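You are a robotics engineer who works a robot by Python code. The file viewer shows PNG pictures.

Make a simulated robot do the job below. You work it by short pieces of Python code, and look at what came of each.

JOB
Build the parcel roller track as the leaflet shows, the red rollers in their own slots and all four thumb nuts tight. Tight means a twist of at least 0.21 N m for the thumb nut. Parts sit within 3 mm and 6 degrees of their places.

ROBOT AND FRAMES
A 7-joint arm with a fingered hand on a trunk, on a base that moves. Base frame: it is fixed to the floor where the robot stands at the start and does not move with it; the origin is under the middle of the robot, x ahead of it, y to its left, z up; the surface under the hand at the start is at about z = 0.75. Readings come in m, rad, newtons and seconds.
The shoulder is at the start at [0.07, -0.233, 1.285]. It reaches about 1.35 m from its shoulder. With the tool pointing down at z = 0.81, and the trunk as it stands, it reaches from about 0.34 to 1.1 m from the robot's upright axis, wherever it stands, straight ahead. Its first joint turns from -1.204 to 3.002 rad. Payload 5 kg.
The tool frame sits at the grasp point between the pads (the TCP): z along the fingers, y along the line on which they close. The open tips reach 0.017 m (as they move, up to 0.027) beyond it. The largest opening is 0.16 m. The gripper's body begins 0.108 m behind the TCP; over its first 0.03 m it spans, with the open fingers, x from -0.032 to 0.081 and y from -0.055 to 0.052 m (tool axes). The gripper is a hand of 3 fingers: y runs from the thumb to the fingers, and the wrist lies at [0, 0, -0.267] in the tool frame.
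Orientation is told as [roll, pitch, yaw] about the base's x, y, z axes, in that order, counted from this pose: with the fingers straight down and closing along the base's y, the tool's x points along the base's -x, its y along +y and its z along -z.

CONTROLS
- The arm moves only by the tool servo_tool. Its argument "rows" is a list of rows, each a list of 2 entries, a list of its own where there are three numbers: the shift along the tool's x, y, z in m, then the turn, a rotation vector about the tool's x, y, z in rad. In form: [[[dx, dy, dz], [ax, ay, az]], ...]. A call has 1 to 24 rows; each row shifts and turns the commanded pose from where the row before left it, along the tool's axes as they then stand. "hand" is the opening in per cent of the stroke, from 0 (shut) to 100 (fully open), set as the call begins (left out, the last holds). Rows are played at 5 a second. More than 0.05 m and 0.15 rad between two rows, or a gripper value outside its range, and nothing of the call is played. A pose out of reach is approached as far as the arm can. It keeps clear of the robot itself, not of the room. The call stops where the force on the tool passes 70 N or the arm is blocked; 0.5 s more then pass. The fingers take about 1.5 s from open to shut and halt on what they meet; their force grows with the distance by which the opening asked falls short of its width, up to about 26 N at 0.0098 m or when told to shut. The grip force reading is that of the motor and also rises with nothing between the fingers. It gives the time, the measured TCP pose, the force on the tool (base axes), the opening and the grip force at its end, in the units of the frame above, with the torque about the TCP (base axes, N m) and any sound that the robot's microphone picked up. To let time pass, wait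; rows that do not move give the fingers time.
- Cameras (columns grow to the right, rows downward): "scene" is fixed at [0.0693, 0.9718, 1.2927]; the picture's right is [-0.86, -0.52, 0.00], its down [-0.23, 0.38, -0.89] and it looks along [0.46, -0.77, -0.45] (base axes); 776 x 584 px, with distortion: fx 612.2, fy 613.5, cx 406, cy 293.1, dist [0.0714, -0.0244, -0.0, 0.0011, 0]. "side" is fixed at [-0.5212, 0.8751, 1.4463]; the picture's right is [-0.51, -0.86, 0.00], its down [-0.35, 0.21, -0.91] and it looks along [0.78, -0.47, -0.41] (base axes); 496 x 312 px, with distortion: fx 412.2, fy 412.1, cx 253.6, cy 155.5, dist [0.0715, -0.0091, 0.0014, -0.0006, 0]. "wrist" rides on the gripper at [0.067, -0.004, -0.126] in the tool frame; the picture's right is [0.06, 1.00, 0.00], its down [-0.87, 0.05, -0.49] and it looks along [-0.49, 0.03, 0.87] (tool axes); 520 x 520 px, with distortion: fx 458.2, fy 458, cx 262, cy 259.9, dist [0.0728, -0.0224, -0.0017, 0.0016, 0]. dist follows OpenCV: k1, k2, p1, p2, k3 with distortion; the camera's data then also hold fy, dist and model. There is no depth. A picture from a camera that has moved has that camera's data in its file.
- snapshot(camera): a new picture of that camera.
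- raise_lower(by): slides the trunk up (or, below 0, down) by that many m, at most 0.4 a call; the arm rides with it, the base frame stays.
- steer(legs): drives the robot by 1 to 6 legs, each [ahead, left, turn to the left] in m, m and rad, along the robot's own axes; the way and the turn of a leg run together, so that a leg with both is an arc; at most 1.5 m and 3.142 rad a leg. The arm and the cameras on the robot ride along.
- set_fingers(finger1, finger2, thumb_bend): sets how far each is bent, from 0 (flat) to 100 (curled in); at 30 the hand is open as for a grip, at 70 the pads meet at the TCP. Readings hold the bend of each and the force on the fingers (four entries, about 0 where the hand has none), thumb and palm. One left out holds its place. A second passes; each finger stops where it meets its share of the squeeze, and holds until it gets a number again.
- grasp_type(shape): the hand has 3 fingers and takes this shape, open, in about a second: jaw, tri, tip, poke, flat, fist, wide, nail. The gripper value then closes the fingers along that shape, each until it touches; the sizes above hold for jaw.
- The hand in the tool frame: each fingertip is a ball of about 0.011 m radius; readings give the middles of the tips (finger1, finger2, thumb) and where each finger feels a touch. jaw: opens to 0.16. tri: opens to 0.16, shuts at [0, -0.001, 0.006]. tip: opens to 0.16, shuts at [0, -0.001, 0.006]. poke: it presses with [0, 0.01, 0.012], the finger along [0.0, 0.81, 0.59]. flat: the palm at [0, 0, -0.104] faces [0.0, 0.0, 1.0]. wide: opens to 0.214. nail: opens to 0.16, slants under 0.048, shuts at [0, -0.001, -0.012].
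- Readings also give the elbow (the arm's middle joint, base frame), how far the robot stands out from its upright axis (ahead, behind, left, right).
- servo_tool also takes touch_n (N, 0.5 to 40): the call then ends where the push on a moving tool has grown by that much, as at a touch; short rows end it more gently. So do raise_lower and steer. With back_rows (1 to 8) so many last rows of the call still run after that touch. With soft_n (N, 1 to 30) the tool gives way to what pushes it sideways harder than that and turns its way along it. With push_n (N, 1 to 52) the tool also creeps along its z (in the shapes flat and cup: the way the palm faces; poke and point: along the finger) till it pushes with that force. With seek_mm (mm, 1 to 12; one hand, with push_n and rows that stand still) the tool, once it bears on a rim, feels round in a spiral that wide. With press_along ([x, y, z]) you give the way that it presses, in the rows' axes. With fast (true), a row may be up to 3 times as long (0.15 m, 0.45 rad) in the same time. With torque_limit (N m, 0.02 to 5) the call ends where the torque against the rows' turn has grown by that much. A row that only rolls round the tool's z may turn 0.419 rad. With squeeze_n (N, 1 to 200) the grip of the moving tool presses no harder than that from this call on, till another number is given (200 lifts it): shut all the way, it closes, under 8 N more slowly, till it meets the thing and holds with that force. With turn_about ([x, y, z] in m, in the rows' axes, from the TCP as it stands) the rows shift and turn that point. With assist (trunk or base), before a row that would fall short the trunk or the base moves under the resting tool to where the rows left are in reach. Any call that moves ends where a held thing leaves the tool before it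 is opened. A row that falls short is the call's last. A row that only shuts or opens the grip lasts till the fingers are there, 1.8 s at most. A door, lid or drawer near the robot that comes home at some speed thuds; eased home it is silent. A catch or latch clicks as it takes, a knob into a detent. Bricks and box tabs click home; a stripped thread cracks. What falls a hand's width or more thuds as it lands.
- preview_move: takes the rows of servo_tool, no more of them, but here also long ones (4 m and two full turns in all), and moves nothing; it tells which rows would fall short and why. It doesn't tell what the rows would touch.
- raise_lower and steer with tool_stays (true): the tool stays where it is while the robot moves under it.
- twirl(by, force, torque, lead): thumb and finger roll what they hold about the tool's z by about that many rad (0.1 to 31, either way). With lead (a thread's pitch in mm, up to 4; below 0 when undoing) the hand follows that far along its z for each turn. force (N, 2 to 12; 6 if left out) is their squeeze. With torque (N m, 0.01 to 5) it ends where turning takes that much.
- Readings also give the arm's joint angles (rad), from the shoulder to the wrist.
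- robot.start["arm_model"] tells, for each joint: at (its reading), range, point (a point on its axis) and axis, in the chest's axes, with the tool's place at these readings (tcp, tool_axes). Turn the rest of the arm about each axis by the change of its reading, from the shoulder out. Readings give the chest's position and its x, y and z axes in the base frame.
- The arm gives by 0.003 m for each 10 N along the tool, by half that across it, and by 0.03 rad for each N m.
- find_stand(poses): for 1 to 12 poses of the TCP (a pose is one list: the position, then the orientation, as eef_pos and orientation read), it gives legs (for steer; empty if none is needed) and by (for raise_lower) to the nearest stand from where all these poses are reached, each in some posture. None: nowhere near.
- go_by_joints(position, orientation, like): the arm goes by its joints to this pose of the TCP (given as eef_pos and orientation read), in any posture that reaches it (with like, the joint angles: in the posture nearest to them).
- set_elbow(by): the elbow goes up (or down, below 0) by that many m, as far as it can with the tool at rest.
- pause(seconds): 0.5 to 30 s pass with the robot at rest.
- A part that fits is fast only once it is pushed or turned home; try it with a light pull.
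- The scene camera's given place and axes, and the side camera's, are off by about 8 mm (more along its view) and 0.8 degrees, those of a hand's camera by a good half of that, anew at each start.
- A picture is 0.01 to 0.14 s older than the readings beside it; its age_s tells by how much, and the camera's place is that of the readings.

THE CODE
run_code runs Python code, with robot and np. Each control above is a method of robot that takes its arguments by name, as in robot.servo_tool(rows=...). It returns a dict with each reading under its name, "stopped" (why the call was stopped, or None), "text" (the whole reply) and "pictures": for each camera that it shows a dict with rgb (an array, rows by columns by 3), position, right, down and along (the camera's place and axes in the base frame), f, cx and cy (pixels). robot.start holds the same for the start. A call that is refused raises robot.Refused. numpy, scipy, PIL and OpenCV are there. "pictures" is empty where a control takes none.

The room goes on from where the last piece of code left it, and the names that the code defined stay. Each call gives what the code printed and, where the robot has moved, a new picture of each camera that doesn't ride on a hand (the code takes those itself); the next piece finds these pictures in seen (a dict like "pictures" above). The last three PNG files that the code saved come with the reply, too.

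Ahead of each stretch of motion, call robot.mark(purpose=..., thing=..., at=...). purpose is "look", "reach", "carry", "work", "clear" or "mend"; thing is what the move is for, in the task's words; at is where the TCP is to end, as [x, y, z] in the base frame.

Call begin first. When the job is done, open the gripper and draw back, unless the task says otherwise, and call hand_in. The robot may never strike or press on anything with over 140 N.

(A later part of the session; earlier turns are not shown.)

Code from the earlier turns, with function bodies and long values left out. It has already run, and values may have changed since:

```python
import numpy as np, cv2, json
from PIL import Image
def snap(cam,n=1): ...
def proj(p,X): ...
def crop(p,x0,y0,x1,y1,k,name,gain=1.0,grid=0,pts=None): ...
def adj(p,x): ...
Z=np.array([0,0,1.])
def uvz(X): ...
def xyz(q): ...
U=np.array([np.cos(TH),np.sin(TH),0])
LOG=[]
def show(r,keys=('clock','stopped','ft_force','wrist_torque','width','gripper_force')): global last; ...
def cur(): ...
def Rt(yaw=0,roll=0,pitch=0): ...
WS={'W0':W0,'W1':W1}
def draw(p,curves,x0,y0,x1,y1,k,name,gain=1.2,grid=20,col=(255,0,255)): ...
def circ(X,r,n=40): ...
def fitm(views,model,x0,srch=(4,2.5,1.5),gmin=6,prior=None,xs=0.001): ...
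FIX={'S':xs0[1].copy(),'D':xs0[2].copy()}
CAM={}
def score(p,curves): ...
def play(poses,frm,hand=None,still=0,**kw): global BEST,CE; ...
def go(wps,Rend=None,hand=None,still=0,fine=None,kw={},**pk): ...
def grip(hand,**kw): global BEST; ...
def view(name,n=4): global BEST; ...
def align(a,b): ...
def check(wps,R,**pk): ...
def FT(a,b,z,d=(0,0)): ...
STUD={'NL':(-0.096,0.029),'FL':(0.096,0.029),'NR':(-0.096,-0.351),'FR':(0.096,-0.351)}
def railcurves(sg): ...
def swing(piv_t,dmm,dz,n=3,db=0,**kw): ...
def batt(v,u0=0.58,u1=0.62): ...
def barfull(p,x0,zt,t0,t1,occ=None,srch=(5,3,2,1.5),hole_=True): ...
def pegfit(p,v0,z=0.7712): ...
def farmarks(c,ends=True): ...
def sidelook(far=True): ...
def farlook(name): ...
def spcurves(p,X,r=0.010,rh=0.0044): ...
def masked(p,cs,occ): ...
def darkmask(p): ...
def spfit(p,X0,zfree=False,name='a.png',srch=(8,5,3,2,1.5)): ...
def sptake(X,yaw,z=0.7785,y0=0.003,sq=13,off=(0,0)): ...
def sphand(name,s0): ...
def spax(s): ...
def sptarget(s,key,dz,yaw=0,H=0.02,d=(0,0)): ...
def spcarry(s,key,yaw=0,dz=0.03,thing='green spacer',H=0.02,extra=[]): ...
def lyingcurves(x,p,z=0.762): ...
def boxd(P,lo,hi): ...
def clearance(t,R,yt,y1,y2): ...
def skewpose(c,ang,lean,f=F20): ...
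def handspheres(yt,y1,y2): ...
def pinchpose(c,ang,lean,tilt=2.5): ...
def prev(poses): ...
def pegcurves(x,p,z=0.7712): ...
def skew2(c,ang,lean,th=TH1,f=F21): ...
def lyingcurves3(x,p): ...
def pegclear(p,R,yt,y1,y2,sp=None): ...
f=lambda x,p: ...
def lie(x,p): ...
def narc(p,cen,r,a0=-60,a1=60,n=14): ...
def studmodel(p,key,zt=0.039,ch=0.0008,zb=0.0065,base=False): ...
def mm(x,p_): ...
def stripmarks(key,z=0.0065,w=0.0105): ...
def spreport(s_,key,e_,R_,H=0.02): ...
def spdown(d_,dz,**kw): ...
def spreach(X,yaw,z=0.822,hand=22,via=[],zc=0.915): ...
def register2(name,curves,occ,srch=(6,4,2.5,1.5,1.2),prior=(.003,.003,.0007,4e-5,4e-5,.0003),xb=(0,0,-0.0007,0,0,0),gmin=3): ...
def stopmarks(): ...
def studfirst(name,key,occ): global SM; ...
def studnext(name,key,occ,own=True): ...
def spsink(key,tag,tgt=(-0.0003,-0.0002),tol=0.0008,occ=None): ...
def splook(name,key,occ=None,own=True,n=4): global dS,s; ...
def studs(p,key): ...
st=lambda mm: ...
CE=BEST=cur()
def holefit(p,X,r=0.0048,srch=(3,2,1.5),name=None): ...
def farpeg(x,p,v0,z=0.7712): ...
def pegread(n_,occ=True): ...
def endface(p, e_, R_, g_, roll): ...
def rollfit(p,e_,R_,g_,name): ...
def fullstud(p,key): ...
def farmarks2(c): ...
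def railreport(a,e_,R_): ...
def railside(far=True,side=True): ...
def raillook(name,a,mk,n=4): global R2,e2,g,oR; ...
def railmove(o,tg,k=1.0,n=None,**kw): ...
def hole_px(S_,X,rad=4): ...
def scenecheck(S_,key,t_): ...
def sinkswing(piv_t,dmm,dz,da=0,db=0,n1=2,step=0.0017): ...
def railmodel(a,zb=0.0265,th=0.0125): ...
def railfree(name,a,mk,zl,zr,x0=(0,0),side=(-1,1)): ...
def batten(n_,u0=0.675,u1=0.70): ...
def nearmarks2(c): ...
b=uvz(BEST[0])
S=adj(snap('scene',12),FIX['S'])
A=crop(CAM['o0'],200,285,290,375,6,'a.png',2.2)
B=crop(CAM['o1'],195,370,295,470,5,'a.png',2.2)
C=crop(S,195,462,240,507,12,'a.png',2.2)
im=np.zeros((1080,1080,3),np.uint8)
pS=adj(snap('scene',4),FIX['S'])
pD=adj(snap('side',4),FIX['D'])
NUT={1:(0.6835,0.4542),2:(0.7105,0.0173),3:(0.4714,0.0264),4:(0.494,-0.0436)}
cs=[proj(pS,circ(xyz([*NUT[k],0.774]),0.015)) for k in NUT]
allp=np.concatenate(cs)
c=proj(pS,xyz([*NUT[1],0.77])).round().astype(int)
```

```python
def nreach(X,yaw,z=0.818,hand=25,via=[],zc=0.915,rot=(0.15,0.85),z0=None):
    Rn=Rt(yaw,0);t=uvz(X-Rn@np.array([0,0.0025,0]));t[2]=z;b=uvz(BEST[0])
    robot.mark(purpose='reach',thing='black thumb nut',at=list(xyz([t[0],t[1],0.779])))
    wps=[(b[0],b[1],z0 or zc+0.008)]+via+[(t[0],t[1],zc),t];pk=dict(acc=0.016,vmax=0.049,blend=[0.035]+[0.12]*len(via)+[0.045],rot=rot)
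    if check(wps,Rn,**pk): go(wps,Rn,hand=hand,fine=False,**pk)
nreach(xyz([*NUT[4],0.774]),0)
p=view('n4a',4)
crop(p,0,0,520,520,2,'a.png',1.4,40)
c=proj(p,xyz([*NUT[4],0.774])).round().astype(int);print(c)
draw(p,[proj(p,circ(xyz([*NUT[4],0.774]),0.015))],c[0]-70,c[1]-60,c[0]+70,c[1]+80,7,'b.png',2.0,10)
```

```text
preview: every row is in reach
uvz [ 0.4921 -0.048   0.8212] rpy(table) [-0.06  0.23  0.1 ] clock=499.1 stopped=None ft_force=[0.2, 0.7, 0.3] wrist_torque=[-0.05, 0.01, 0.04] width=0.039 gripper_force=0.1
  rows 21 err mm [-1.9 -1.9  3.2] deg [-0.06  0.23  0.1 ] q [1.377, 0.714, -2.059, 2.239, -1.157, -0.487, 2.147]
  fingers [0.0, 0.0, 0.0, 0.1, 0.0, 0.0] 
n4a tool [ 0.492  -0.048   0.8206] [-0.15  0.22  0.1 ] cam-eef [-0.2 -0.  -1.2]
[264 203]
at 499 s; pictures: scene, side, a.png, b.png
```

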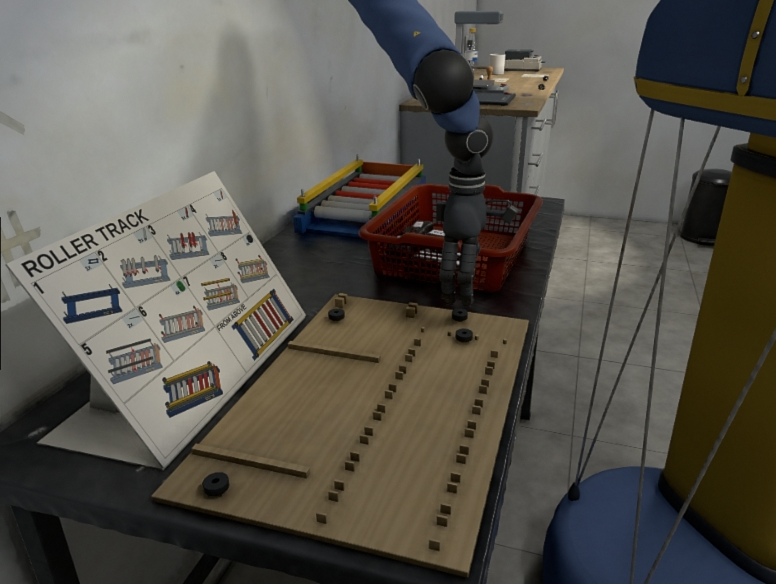

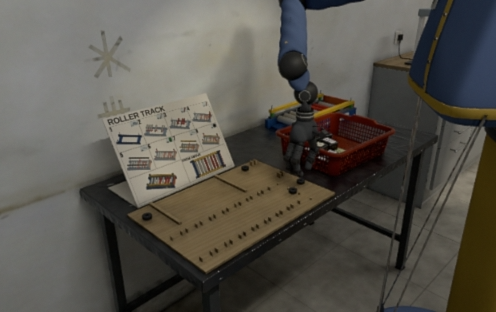

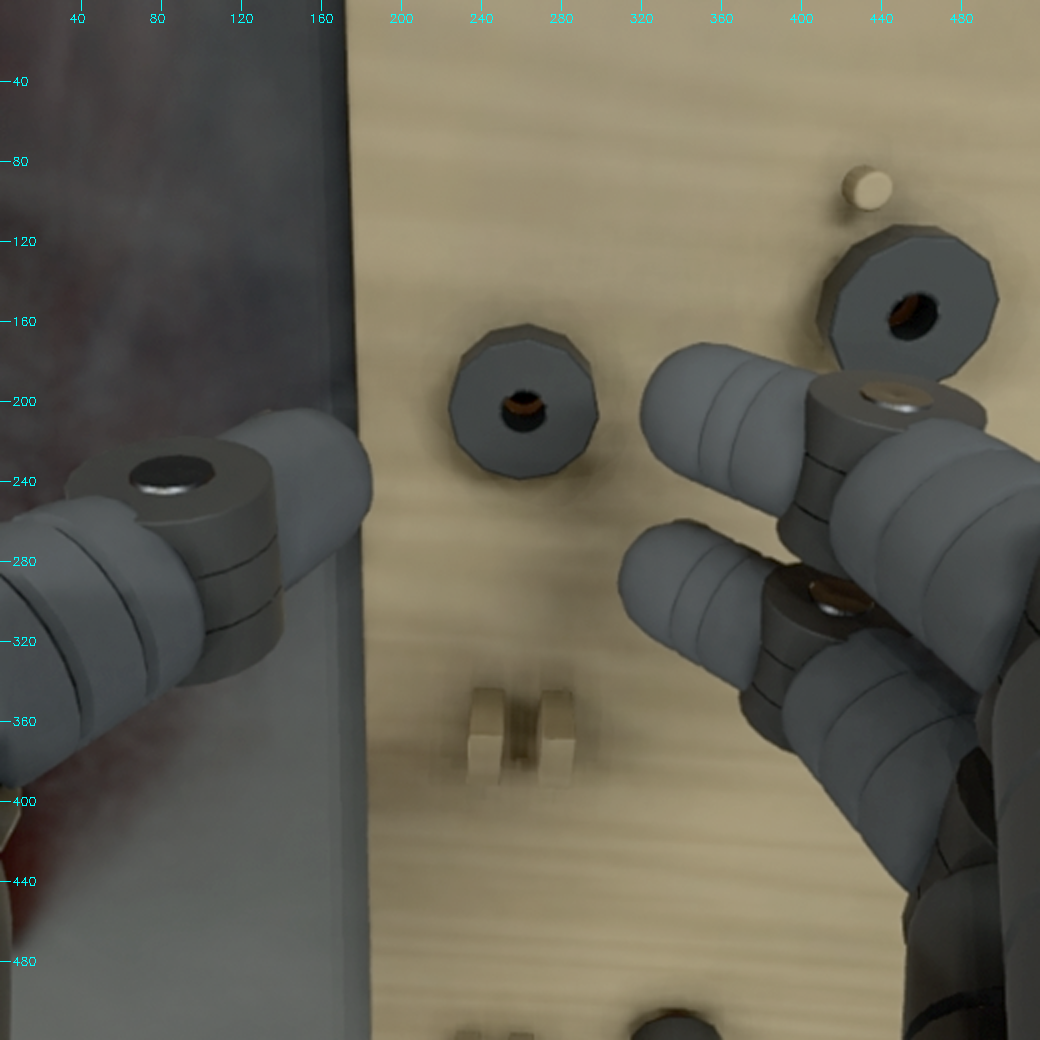

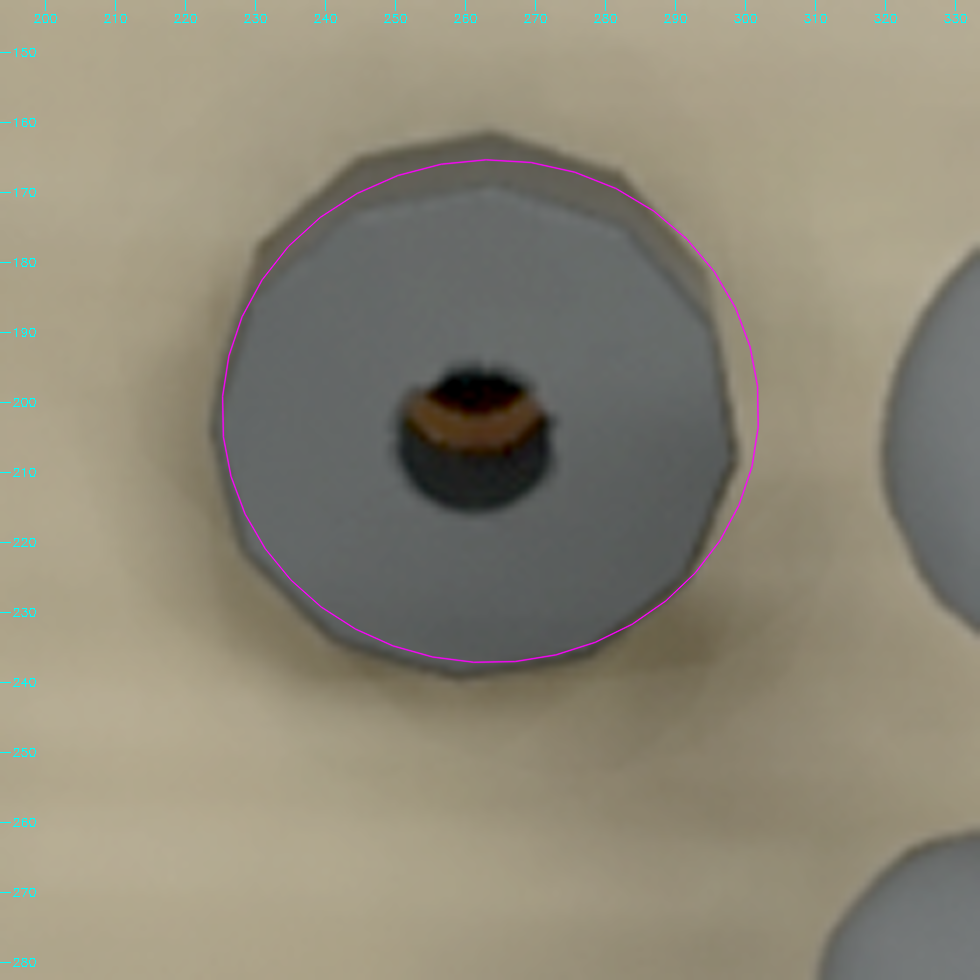

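```python
def gon(c,b1,b2,r,ph,ks=range(12),n=5):
    o=[]
    for k in ks:
        t0,t1=ph+k*np.pi/6,ph+(k+1)*np.pi/6
        A=c+r*(b1*np.cos(t0)+b2*np.sin(t0));B=c+r*(b1*np.cos(t1)+b2*np.sin(t1))
        o.append(A+(B-A)*np.linspace(0.15,0.85,n)[:,None])
    return o
def nutmodel(p,c,a,b1,r,ph,th=0.010,rh=0.0044,ks=None):
    """c top centre, a axis (down), b1 reference"""
    b1=b1-a*(b1@a);b1/=np.linalg.norm(b1);b2=np.cross(a,b1)
    if ks is None:
        ks=[]
        for k in range(12):
            t=ph+(k+.5)*np.pi/6;nn=b1*np.cos(t)+b2*np.sin(t);d=p['position']-(c+r*nn);
            if nn@d/np.linalg.norm(d)>0.15:ks.append(k)
    t=np.linspace(0,2*np.pi,36)[:,None]
    return gon(c,b1,b2,r,ph)+gon(c+a*th,b1,b2,r,ph,ks)+[c+rh*(b1*np.cos(t)+b2*np.sin(t))],ks
def nfit(p,X0,free=False,name='a.png'):
    X0=np.array(X0)
    best=max((score(p,[circ(X0+xyz([a,b,0]),0.0044,24)])+score(p,[circ(X0+xyz([a,b,0]),0.0146,24)]),a,b) for a in np.arange(-5,5.1,0.5)*1e-3 for b in np.arange(-5,5.1,0.5)*1e-3)
    X0=X0+xyz([best[1],best[2],0])
    ph=max((score(p,nutmodel(p,X0,-Z,U,0.0148,h)[0][:-1]),h) for h in np.radians(np.arange(-15,15,1.5)))[1]
    ks=nutmodel(p,X0,-Z,U,0.0148,ph)[1]
    f=lambda x,p:nutmodel(p,np.array([x[0],x[1],X0[2]]),-Z,U,x[2],x[3]*100,x[4],x[5],ks)[0]
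    x,er,fr=fitm(p,f,[X0[0],X0[1],0.0148,ph/100,0.010,0.0044],(3,2,1.5),gmin=3,prior=[.01,.01,.001,.01,.002,.001]);X=np.array([x[0],x[1],X0[2]])
    c=proj(p,X).round().astype(int);draw(p,[proj(p,k) for k in f(x,p)],max(c[0]-70,0),max(c[1]-65,0),min(c[0]+70,520),min(c[1]+65,520),6,name,1.8)
    print('nut',uvz(X),'R',round(x[2]*1000,2),'phase',round(np.degrees(x[3]*100),1),'th',round(x[4]*1000,2),'hole r',round(x[5]*1000,2),round(er,2),round(fr,2));return X
XN4=nfit(p,xyz([*NUT[4],0.775]))
XN3=nfit(p,xyz([*NUT[3],0.775]),name='b.png')
print(last['fingertips'])
```

```text
nut [ 0.495  -0.0444  0.775 ] R 14.93 phase 0.0 th 9.8 hole r 4.28 0.13 1.0
nut [0.4723 0.0256 0.775 ] R 14.87 phase 14.4 th 9.7 hole r 4.28 0.09 0.93
[[0.0154, 0.0296, 0.0056], [-0.0148, 0.0314, 0.0063], [0.0006, -0.0323, 0.0046]]
at 499 s; pictures: a.png, b.png
```

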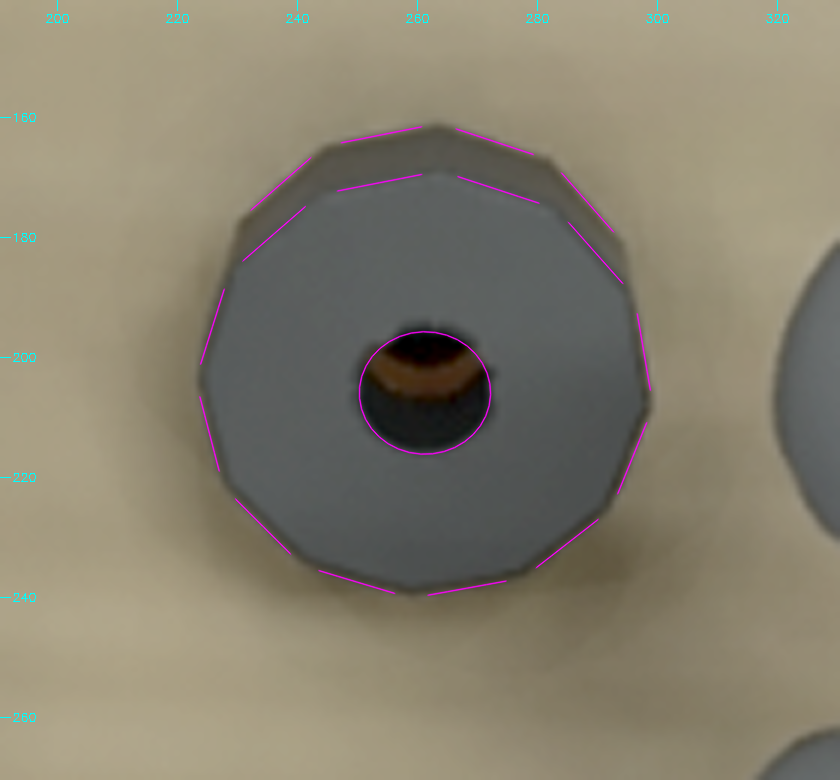

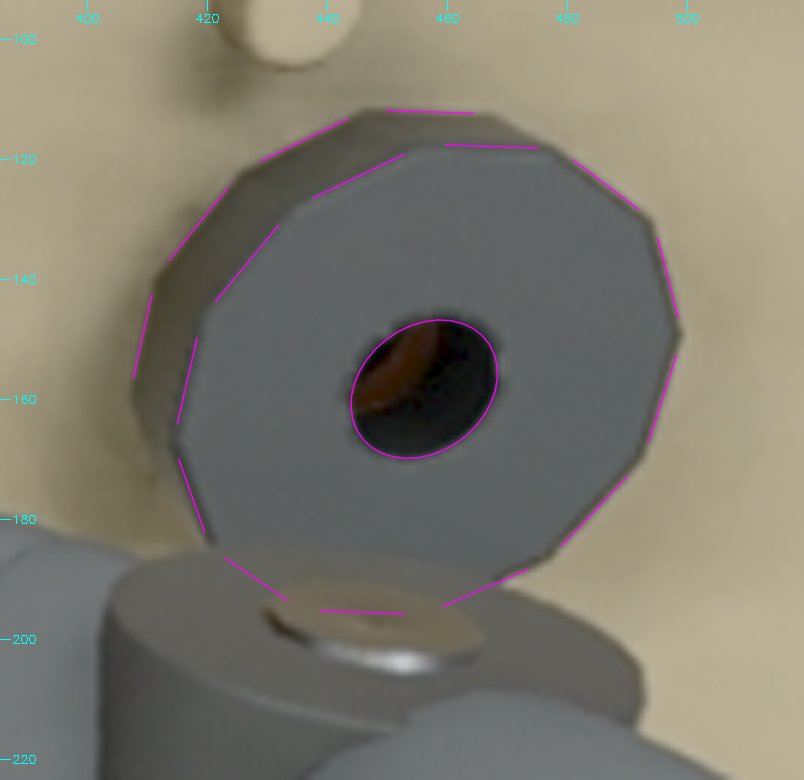

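```python
sptake(XN4,0,z=0.7787,y0=0.0025)
p=view('n4b',4)
X=nfit(p,XN4,name='b.png')
e_,R_=BEST;print('nut in tool',np.round((X-e_)@R_*1000,2))
crop(p,0,0,520,520,2,'a.png',1.4,40)
```

```text
uvz [ 0.4941 -0.0457  0.7778] rpy(table) [ 0.34 -0.29  0.15] clock=500.9 stopped=None ft_force=[1.5, 0.9, 4.4] wrist_torque=[0.1, 0.04, -0.03] width=0.039 gripper_force=0.2
  rows 5 err mm [-1.   1.2 -0.9] deg [ 0.34 -0.29  0.15] q [1.314, 0.705, -2.077, 2.169, -1.094, -0.538, 2.072]
  fingers [2.8, 1.3, 0.0, 0.0, 0.1, 0.0] 
n4b tool [ 0.4936 -0.0452  0.7775] [ 0.31 -0.21  0.13] cam-eef [-0.8  1.  -0.5]
nut [ 0.4935 -0.0438  0.775 ] R 14.85 phase 0.1 th 9.58 hole r 4.26 0.1 1.0
nut in tool [0.14 1.36 2.55]
at 501 s; pictures: scene, side, b.png, a.png
```

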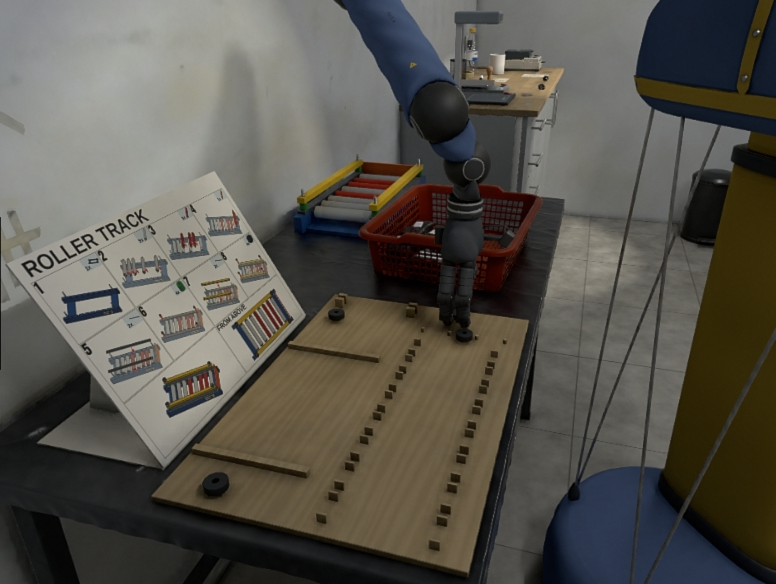

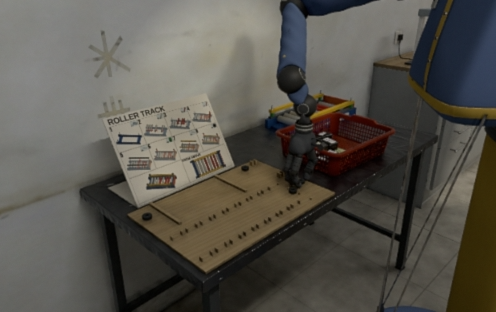

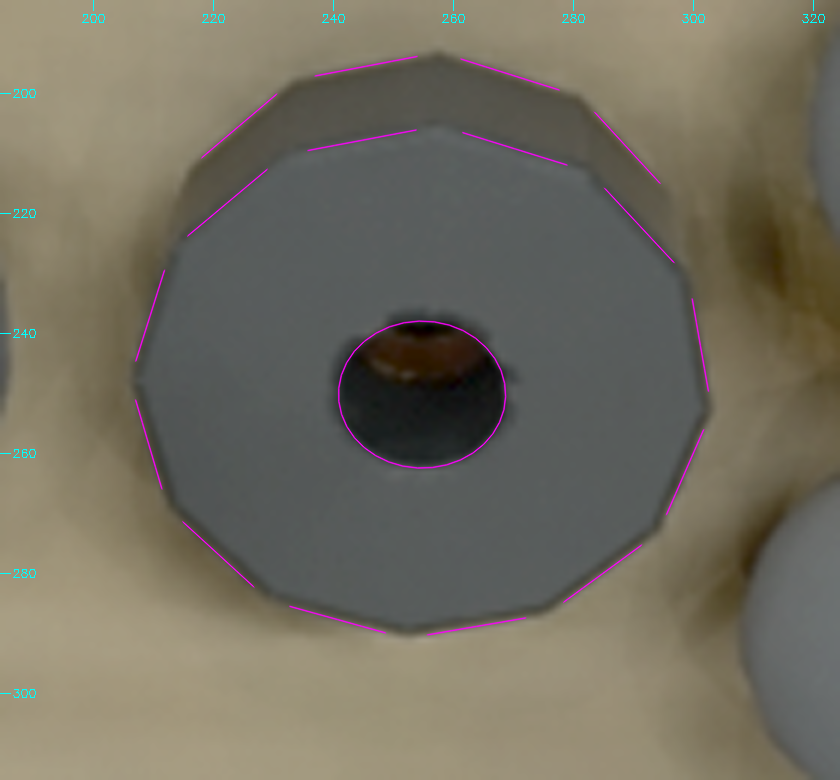

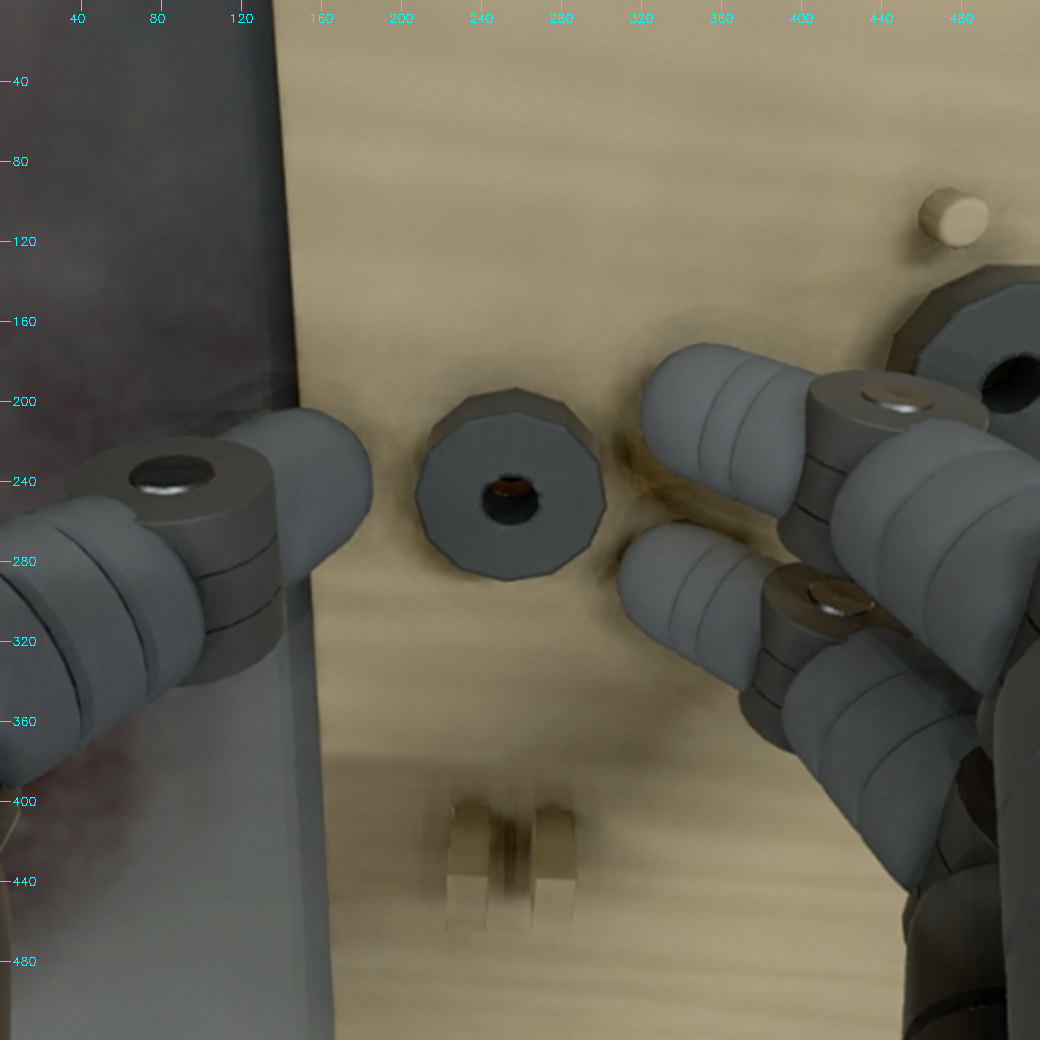

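```python
r=play([(BEST[0]+xyz([0,-0.0008,0.0015]),BEST[1])],BEST,0,5,squeeze_n=6)
print(r['fingertips'],r.get('touch'))
p=view('n4c',4);crop(p,120,120,420,380,3,'a.png',1.6,20)
```

```text
uvz [ 0.4951 -0.0466  0.7779] rpy(table) [ 0.23 -0.29  0.15] clock=502.6 stopped=None ft_force=[1.0, 0.6, 1.1] wrist_torque=[0.02, -0.01, 0.03] width=0.0204 gripper_force=6.4
  rows 6 err mm [ 1.4 -0.6 -1.1] deg [-0.08 -0.07  0.03] q [1.314, 0.705, -2.077, 2.169, -1.094, -0.538, 2.072]
  fingers [1.9, 1.9, 0.0, 0.1, 2.5, 0.0] 
[[0.015, 0.0138, 0.0062], [-0.0142, 0.0127, 0.006], [-0.0003, -0.0306, 0.0046]] [[0.0134, 0.008, 0.011], [-0.0115, 0.0072, 0.0116], [0.0018, -0.0196, 0.0051]]
n4c tool [ 0.4942 -0.046   0.7777] [ 0.22 -0.21  0.14] cam-eef [-1.7  1.3 -0.4]
at 503 s; pictures: scene, side, a.png
```

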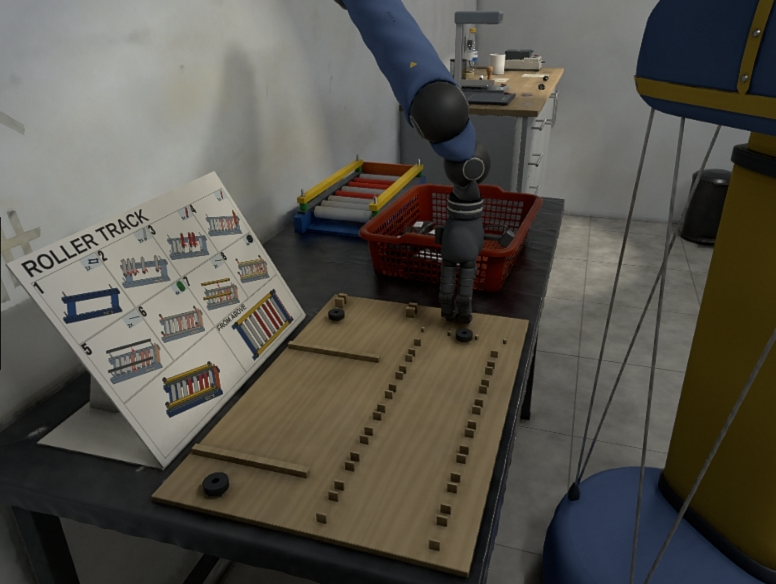

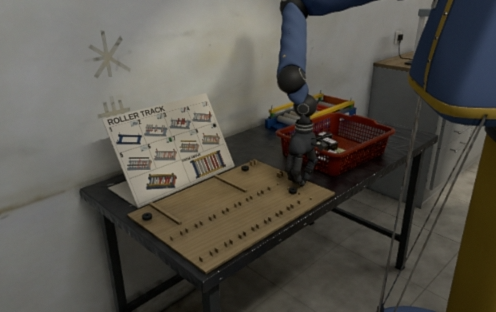

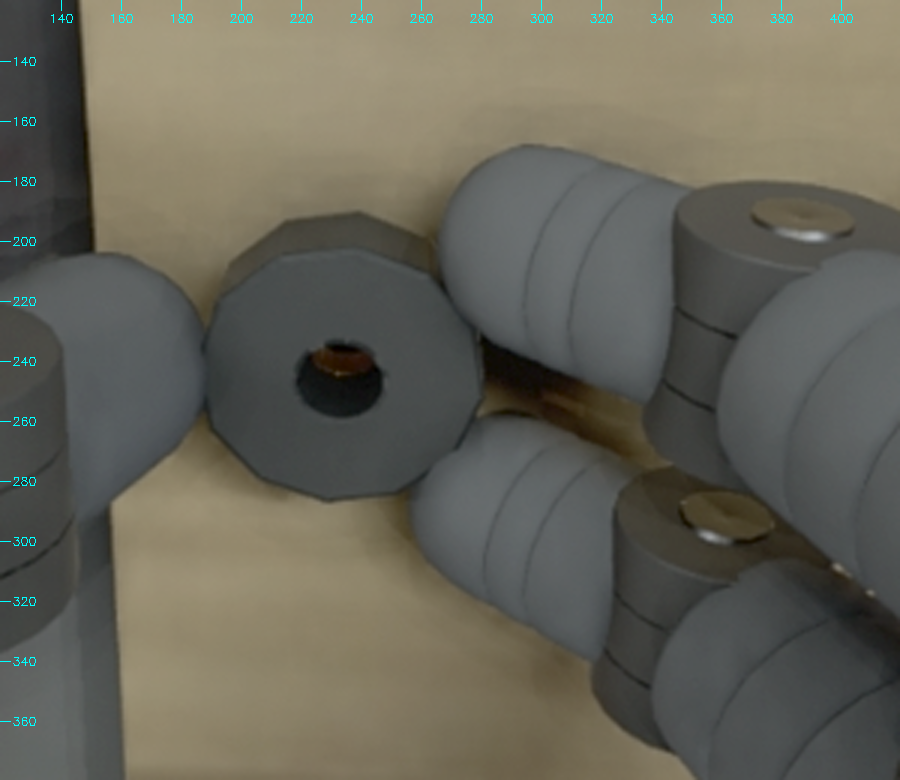

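```python
print(last['bend'])
for l in LOG[-60:]:
    pass
B=np.array([(l['bend']+[f[1] for f in l['fingertips']]) for l in LOG if l.get('shape')=='tip' and 'bend' in l and 55<min(l['bend']) and max(l['bend'])<70])
for j in range(3):
    pf=np.polyfit(B[:,3+j],B[:,j],1);print(j,pf,np.polyval(pf,[0.0200,0.0190,-0.0255,-0.0245]))
print([(l['bend'],l['shape'],l['gripper_force']) for l in LOG if l.get('shape')!='tip'][-6:])
```

```text
[68.0, 69.0, 61.0]
0 [-517.9562   75.6109] [65.2518 65.7697 88.8188 88.3008]
1 [-507.5893   75.4279] [65.2762 65.7838 88.3715 87.8639]
2 [463.496  75.452] [84.7219 84.2584 63.6328 64.0963]
[([76.0, 65.0, 69.0], 'fingers', 6.4), ([76.0, 65.0, 69.0], 'fingers', 6.1), ([76.0, 65.0, 69.0], 'fingers', 6.3), ([76.0, 65.0, 69.0], 'fingers', 7.3), ([77.0, 60.0, 63.0], 'fingers', 0.1), ([77.0, 60.0, 62.0], 'fingers', 0.0)]
at 503 s; pictures: none, as the robot has not moved
```

```python
def nhand(name,s0,show_=True):
    p=CAM[name];e,R=WS[name]['tool'];s0=np.array(s0,float)
    def m(x,p,ks=None):
        return nutmodel(p,e+R@x[:3],R@spax(x),R@np.array([1.,0,0]),NR_,x[5]*100,0.0097,0.00427,ks)[0]
    best=max((score(p,m(s0+[a,b,0,0,0,0],p)[-1:]),a,b) for a in np.arange(-4,4.1,0.4)*1e-3 for b in np.arange(-7,7.1,0.4)*1e-3)
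    s0=s0+[best[1],best[2],0,0,0,0]
    s0[5]=max((score(p,m(np.r_[s0[:5],h],p,[])[:-1]),h) for h in np.radians(np.arange(-15,15,1.5))/100)[1]
    ks=nutmodel(p,e+R@s0[:3],R@spax(s0),R@np.array([1.,0,0]),NR_,s0[5]*100)[1]
    x,er,fr=fitm(p,lambda x,p:m(x,p,ks),s0,(3,2,1.5,1.2),gmin=3,prior=[.01,.01,.003,.01,.01,.01])
    if show_:print('nut top in tool mm',np.round(x[:3]*1000,2),'tilt',np.degrees(x[3:5]*10).round(1),'phase',np.degrees(x[5]*100).round(1),round(er,2),round(fr,2))
    return x,[proj(p,c) for c in m(x,p,ks)]
NR_=0.01488
def spax(s_): a=np.array([s_[3]*10,s_[4]*10,1]);return a/np.linalg.norm(a)
sn,cs_=nhand('n4b',[0,0.0014,0.0026,0,0,0])
sn,cs_=nhand('n4c',[0,-0.005,0.0026,0,0,0])
r=robot.set_fingers(finger1=66.2,finger2=66.2,thumb_bend=65.5);show(r);print(r['bend'],r['fingertips'],r['finger forces'],r['shape'])
p=view('n4d',4);sn,cs_=nhand('n4d',[0,0,0.0026,0,0,0]);draw(p,cs_,150,150,360,330,5,'a.png',1.6,20)
```

```text
nut top in tool mm [-0.02  1.36  2.81] tilt [ 0.4 -0.2] phase 0.2 0.11 1.0
nut top in tool mm [ 0.5  -5.38  3.49] tilt [ 0.1 -1. ] phase 4.5 0.18 1.0
uvz [ 0.495  -0.0474  0.7777] rpy(table) [ 0.17 -0.23  0.04] clock=503.9 stopped=None ft_force=[0.0, -2.4, 2.5] wrist_torque=[-0.09, 0.0, -0.04] width=0.0348 gripper_force=2.2
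[66.0, 67.0, 64.0] [[0.0152, 0.0199, 0.0064], [-0.0153, 0.0174, 0.0063], [-0.0002, -0.0278, 0.0073]] [0.0, 0.1, 0.0, 0.0, 3.5, 0.0] fingers
n4d tool [ 0.4942 -0.047   0.7776] [ 0.06 -0.2   0.11] cam-eef [-1.5  0.8 -0.1]
nut top in tool mm [ 0.52 -2.05  3.29] tilt [ 0.3 -0.1] phase 6.1 0.15 1.0
at 504 s; pictures: scene, side, a.png
```

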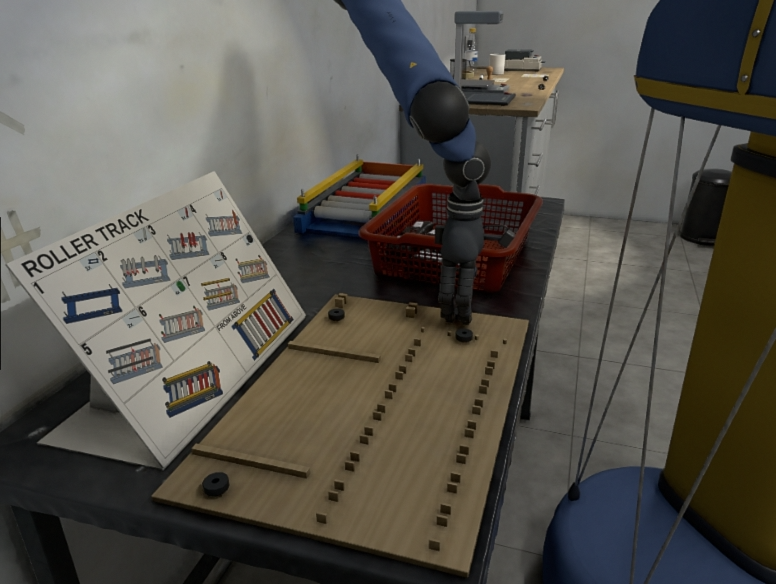

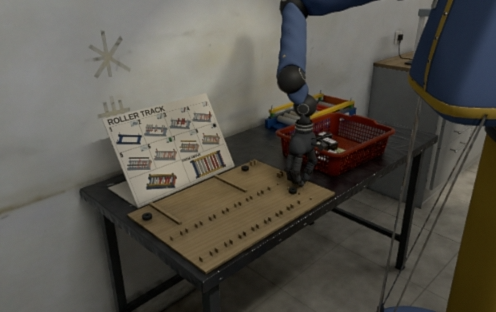

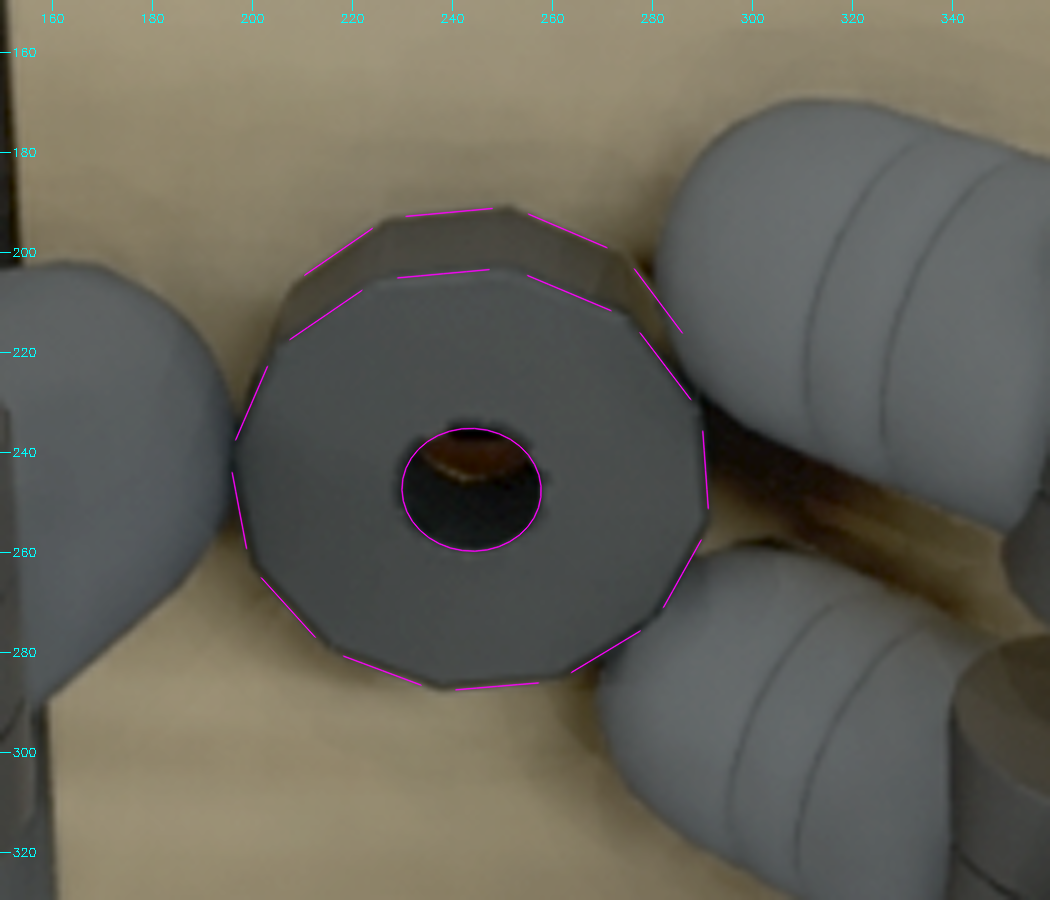

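```python
CE=cur()
r=play([(BEST[0]+xyz([0,0,0.0014]),BEST[1])],BEST,None,0)
print(r['fingertips'],r.get('touch'))
r=play([],CE,0,3,squeeze_n=7)
print(r['fingertips'],r.get('touch'),r['shape'])
p=view('n4e',4);sn,cs_=nhand('n4e',[0,0,0.0036,0,0,0]);draw(p,cs_,150,150,360,330,5,'a.png',1.6,20)
```

```text
uvz [ 0.4945 -0.046   0.7793] rpy(table) [ 0.17 -0.23  0.04] clock=504.6 stopped=None ft_force=[-0.1, -2.7, 1.4] wrist_torque=[-0.09, -0.05, 0.0] width=0.0348 gripper_force=1.3
  rows 1 err mm [0.3 0.9 0.3] deg [ 0.11 -0.03 -0.07] q [1.318, 0.705, -2.075, 2.171, -1.1, -0.534, 2.077]
  fingers [0.2, 0.0, 0.1, 0.1, 2.8, 0.1] 
[[0.0152, 0.0199, 0.0064], [-0.0153, 0.0174, 0.0063], [0.0, -0.0283, 0.0083]] [None, None, [-0.0015, -0.0309, 0.0208]]
uvz [ 0.4923 -0.0476  0.7782] rpy(table) [ 0.29 -0.23  0.04] clock=505.5 stopped=None ft_force=[1.3, -3.8, 0.8] wrist_torque=[-0.04, -0.01, -0.03] width=0.0153 gripper_force=7.3
  fingers [3.5, 4.2, 0.0, 0.1, 10.5, 0.1] 
[[0.0155, 0.0182, 0.006], [-0.0143, 0.0168, 0.0058], [0.0001, -0.0236, 0.0057]] [[0.0095, 0.0124, 0.0057], [-0.0113, 0.0096, 0.0067], [0.0007, -0.019, 0.0111]] tip
n4e tool [ 0.4928 -0.047   0.7785] [ 0.14 -0.2   0.08] cam-eef [1.  1.3 0.7]
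nut top in tool mm [ 0.28 -0.47  3.75] tilt [ 0.6 -3.3] phase 9.2 0.13 0.99
at 506 s; pictures: scene, side, a.png
```

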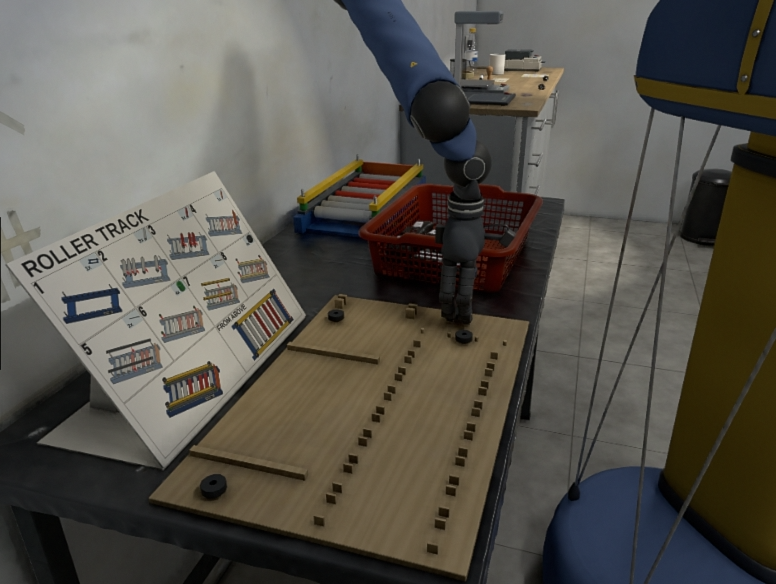

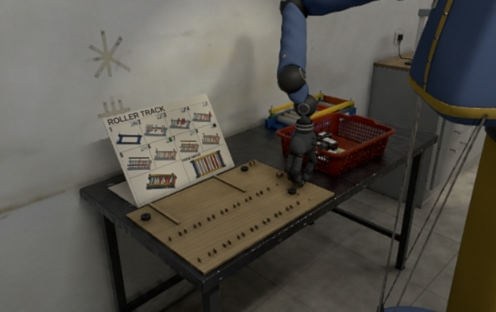

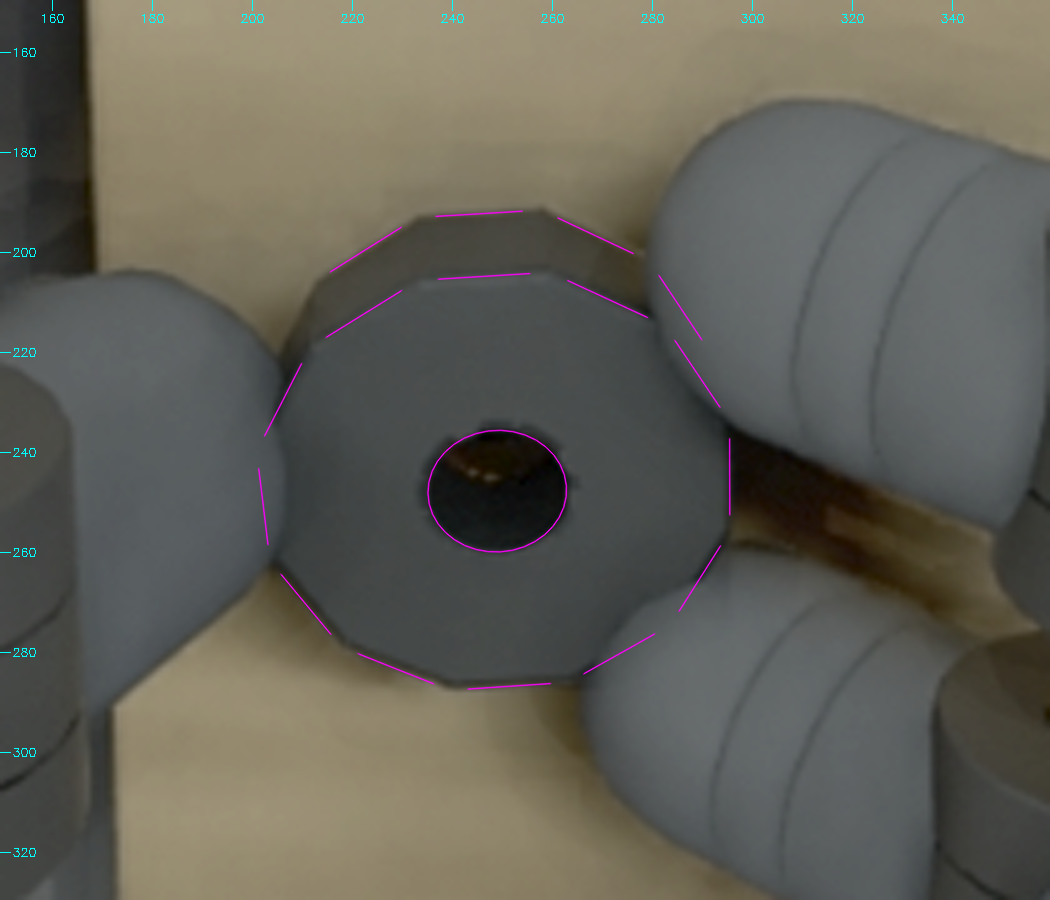

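```python
robot.mark(purpose='carry',thing='black thumb nut',at=list(FT(*STUD['NR'],0.06+0.019)))
b=uvz(BEST[0]);go([b+[0,0,0.022]],None,fine=True,acc=0.006)
print(last['fingertips'],last.get('touch'))
p=view('n4f',4);sn,cs_=nhand('n4f',sn);draw(p,cs_,150,150,360,330,5,'a.png',1.6,20)
pS=adj(snap('scene',4),FIX['S']);c=proj(pS,BEST[0]).round().astype(int);crop(pS,c[0]-50,c[1]-30,c[0]+50,c[1]+50,9,'b.png',1.7,10)
```

```text
uvz [ 0.4944 -0.0467  0.8014] rpy(table) [ 0.17 -0.11  0.04] clock=506.7 stopped=None ft_force=[-0.1, 0.3, -0.3] wrist_torque=[0.02, -0.01, 0.0] width=0.0145 gripper_force=6.9
  rows 4 err mm [1.6 0.3 0.9] deg [ 0.03  0.09 -0.04] q [1.351, 0.709, -2.072, 2.21, -1.126, -0.517, 2.114]
  fingers [4.8, 4.8, 0.0, 0.0, 9.0, 0.0] 
[[0.0149, 0.0195, 0.0056], [-0.0154, 0.0166, 0.0062], [-0.0003, -0.0228, 0.006]] [[0.009, 0.0127, 0.006], [-0.0107, 0.0104, 0.0059], [0.0023, -0.0141, 0.0073]]
n4f tool [ 0.4936 -0.0467  0.8014] [ 0.18 -0.14  0.13] cam-eef [-1.6 -0.  -0. ]
nut top in tool mm [0.54 0.63 3.33] tilt [ 1.  -2.7] phase 8.9 0.1 0.98
at 507 s; pictures: scene, side, a.png, b.png
```

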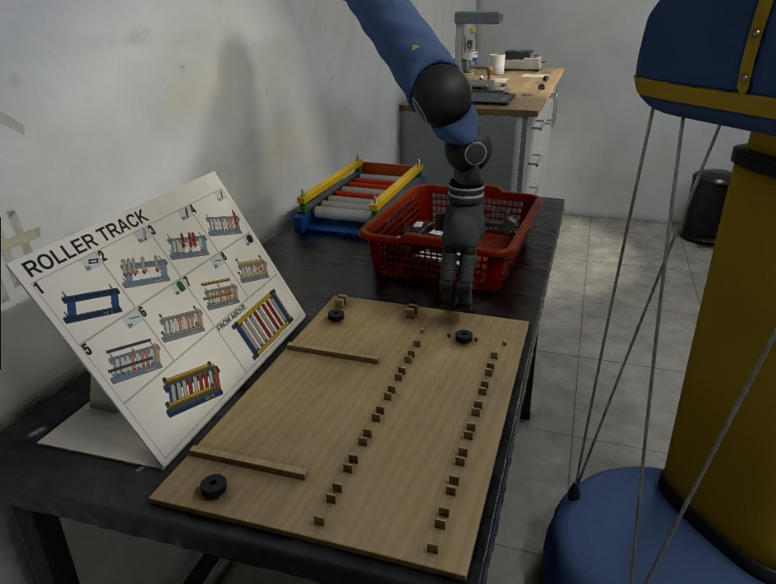

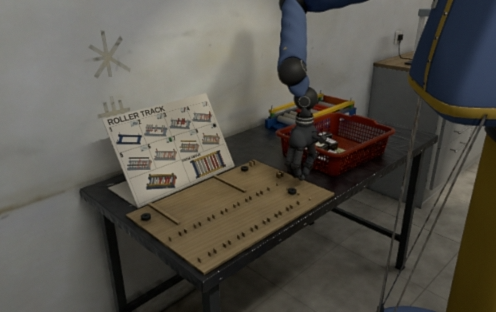

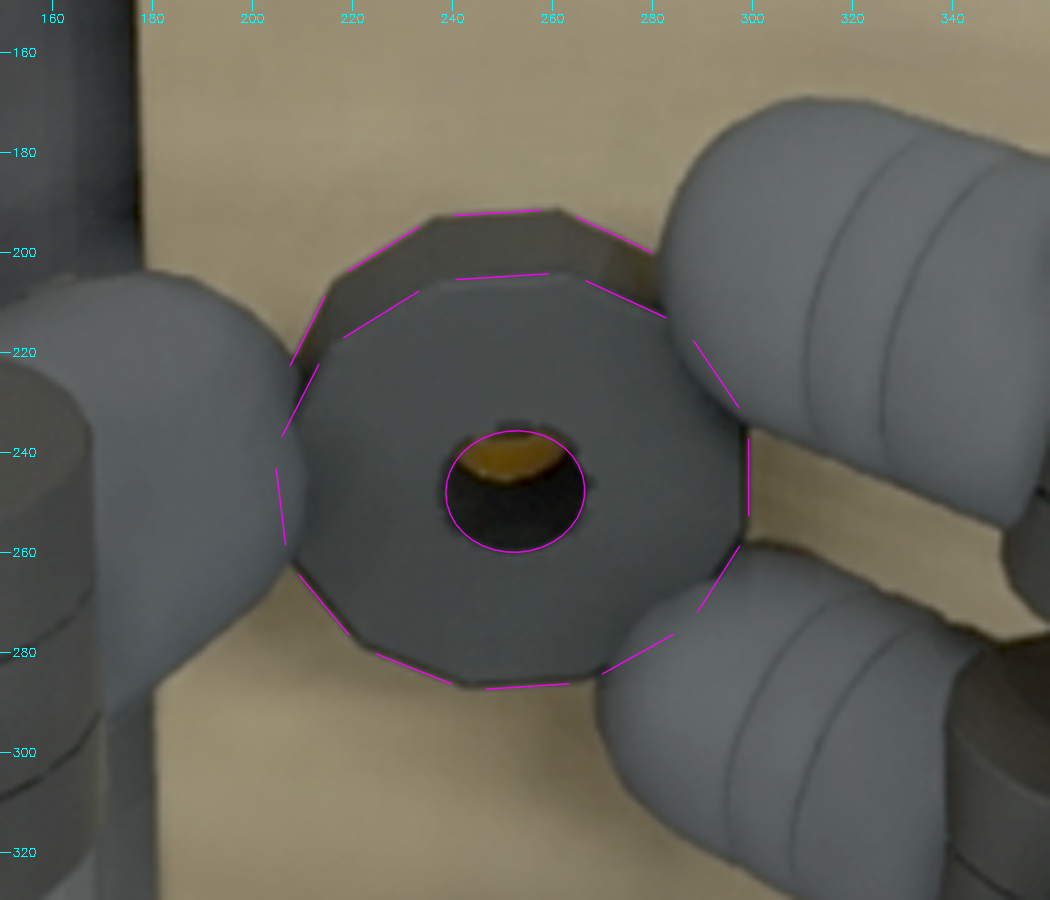

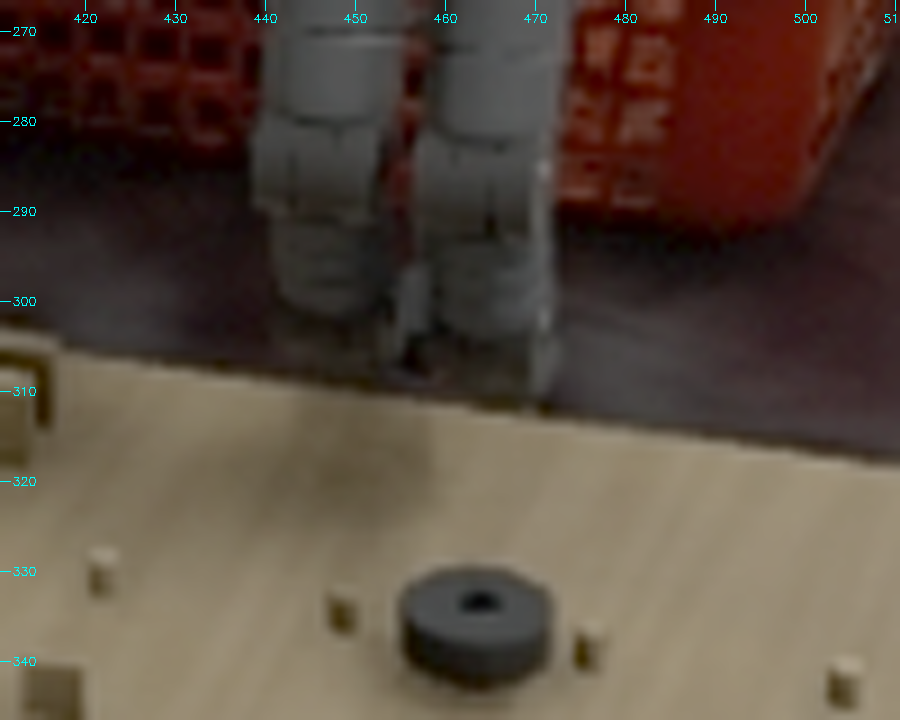

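```python
HN=0.0158
def ncarry(s_,key,yaw=0,dz=0.03,extra=[],k=0.0):
    Ry=Rt(yaw,0);a_=spax(s_)*k+np.array([0,0,1.])*(1-k);a_/=np.linalg.norm(a_);Rn=align(Ry@a_,-Z)@Ry
    t=uvz(FT(*STUD[key],0.06+dz)-Rn@(s_[:3]+spax(s_)*HN));b=uvz(BEST[0]);robot.mark(purpose='carry',thing='black thumb nut',at=list(xyz(t-[0,0,dz])))
    wps=[(b[0],b[1],0.925)]+extra+[(t[0]-0.004,t[1]+0.004,0.925),t]
    pk=dict(acc=0.016,vmax=0.049,blend=[0.06]+[0.15]*len(extra)+[0.04],rot=(0.15,0.8))
    if check(wps,Rn,**pk): go(wps,Rn,fine=False,**pk);return True
ncarry(sn,'NR',0,0.028)
p=view('n4g',4);sn,cs_=nhand('n4g',sn)
draw(p,cs_+[proj(p,k) for k in studs(p,'NR')],0,0,520,520,2,'a.png',1.4,40)
print(last['fingertips'],last.get('touch'),last['text'].split('joints allow')[1][:60])
```

```text
preview: every row is in reach
uvz [ 0.7838 -0.7984  0.9026] rpy(table) [-0.23 -0.06  0.15] clock=512.3 stopped=None ft_force=[-0.8, -0.3, -0.9] wrist_torque=[0.01, 0.01, -0.02] width=0.0145 gripper_force=6.8
  rows 22 err mm [0.7 3.  1. ] deg [-0.23 -0.06  0.15] q [1.637, 2.026, -1.988, 1.607, -1.21, -0.051, 0.265]
  fingers [5.1, 5.6, 0.0, 0.0, 8.9, 0.1] 
n4g tool [ 0.7834 -0.798   0.9024] [-0.17 -0.08  0.18] cam-eef [-0.6  0.8 -0.4]
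nut top in tool mm [0.38 0.83 3.13] tilt [ 0.4 -0.9] phase -9.9 0.16 0.91
[[0.015, 0.018, 0.0059], [-0.0151, 0.0162, 0.0057], [-0.0005, -0.0219, 0.0059]] [[0.0087, 0.0112, 0.006], [-0.0095, 0.0108, 0.0062], [-0.0005, -0.0124, 0.0056]]  a turn about the tool's z of: [2.793, -3.491]
trunk travel
at 512 s; pictures: scene, side, a.png
```

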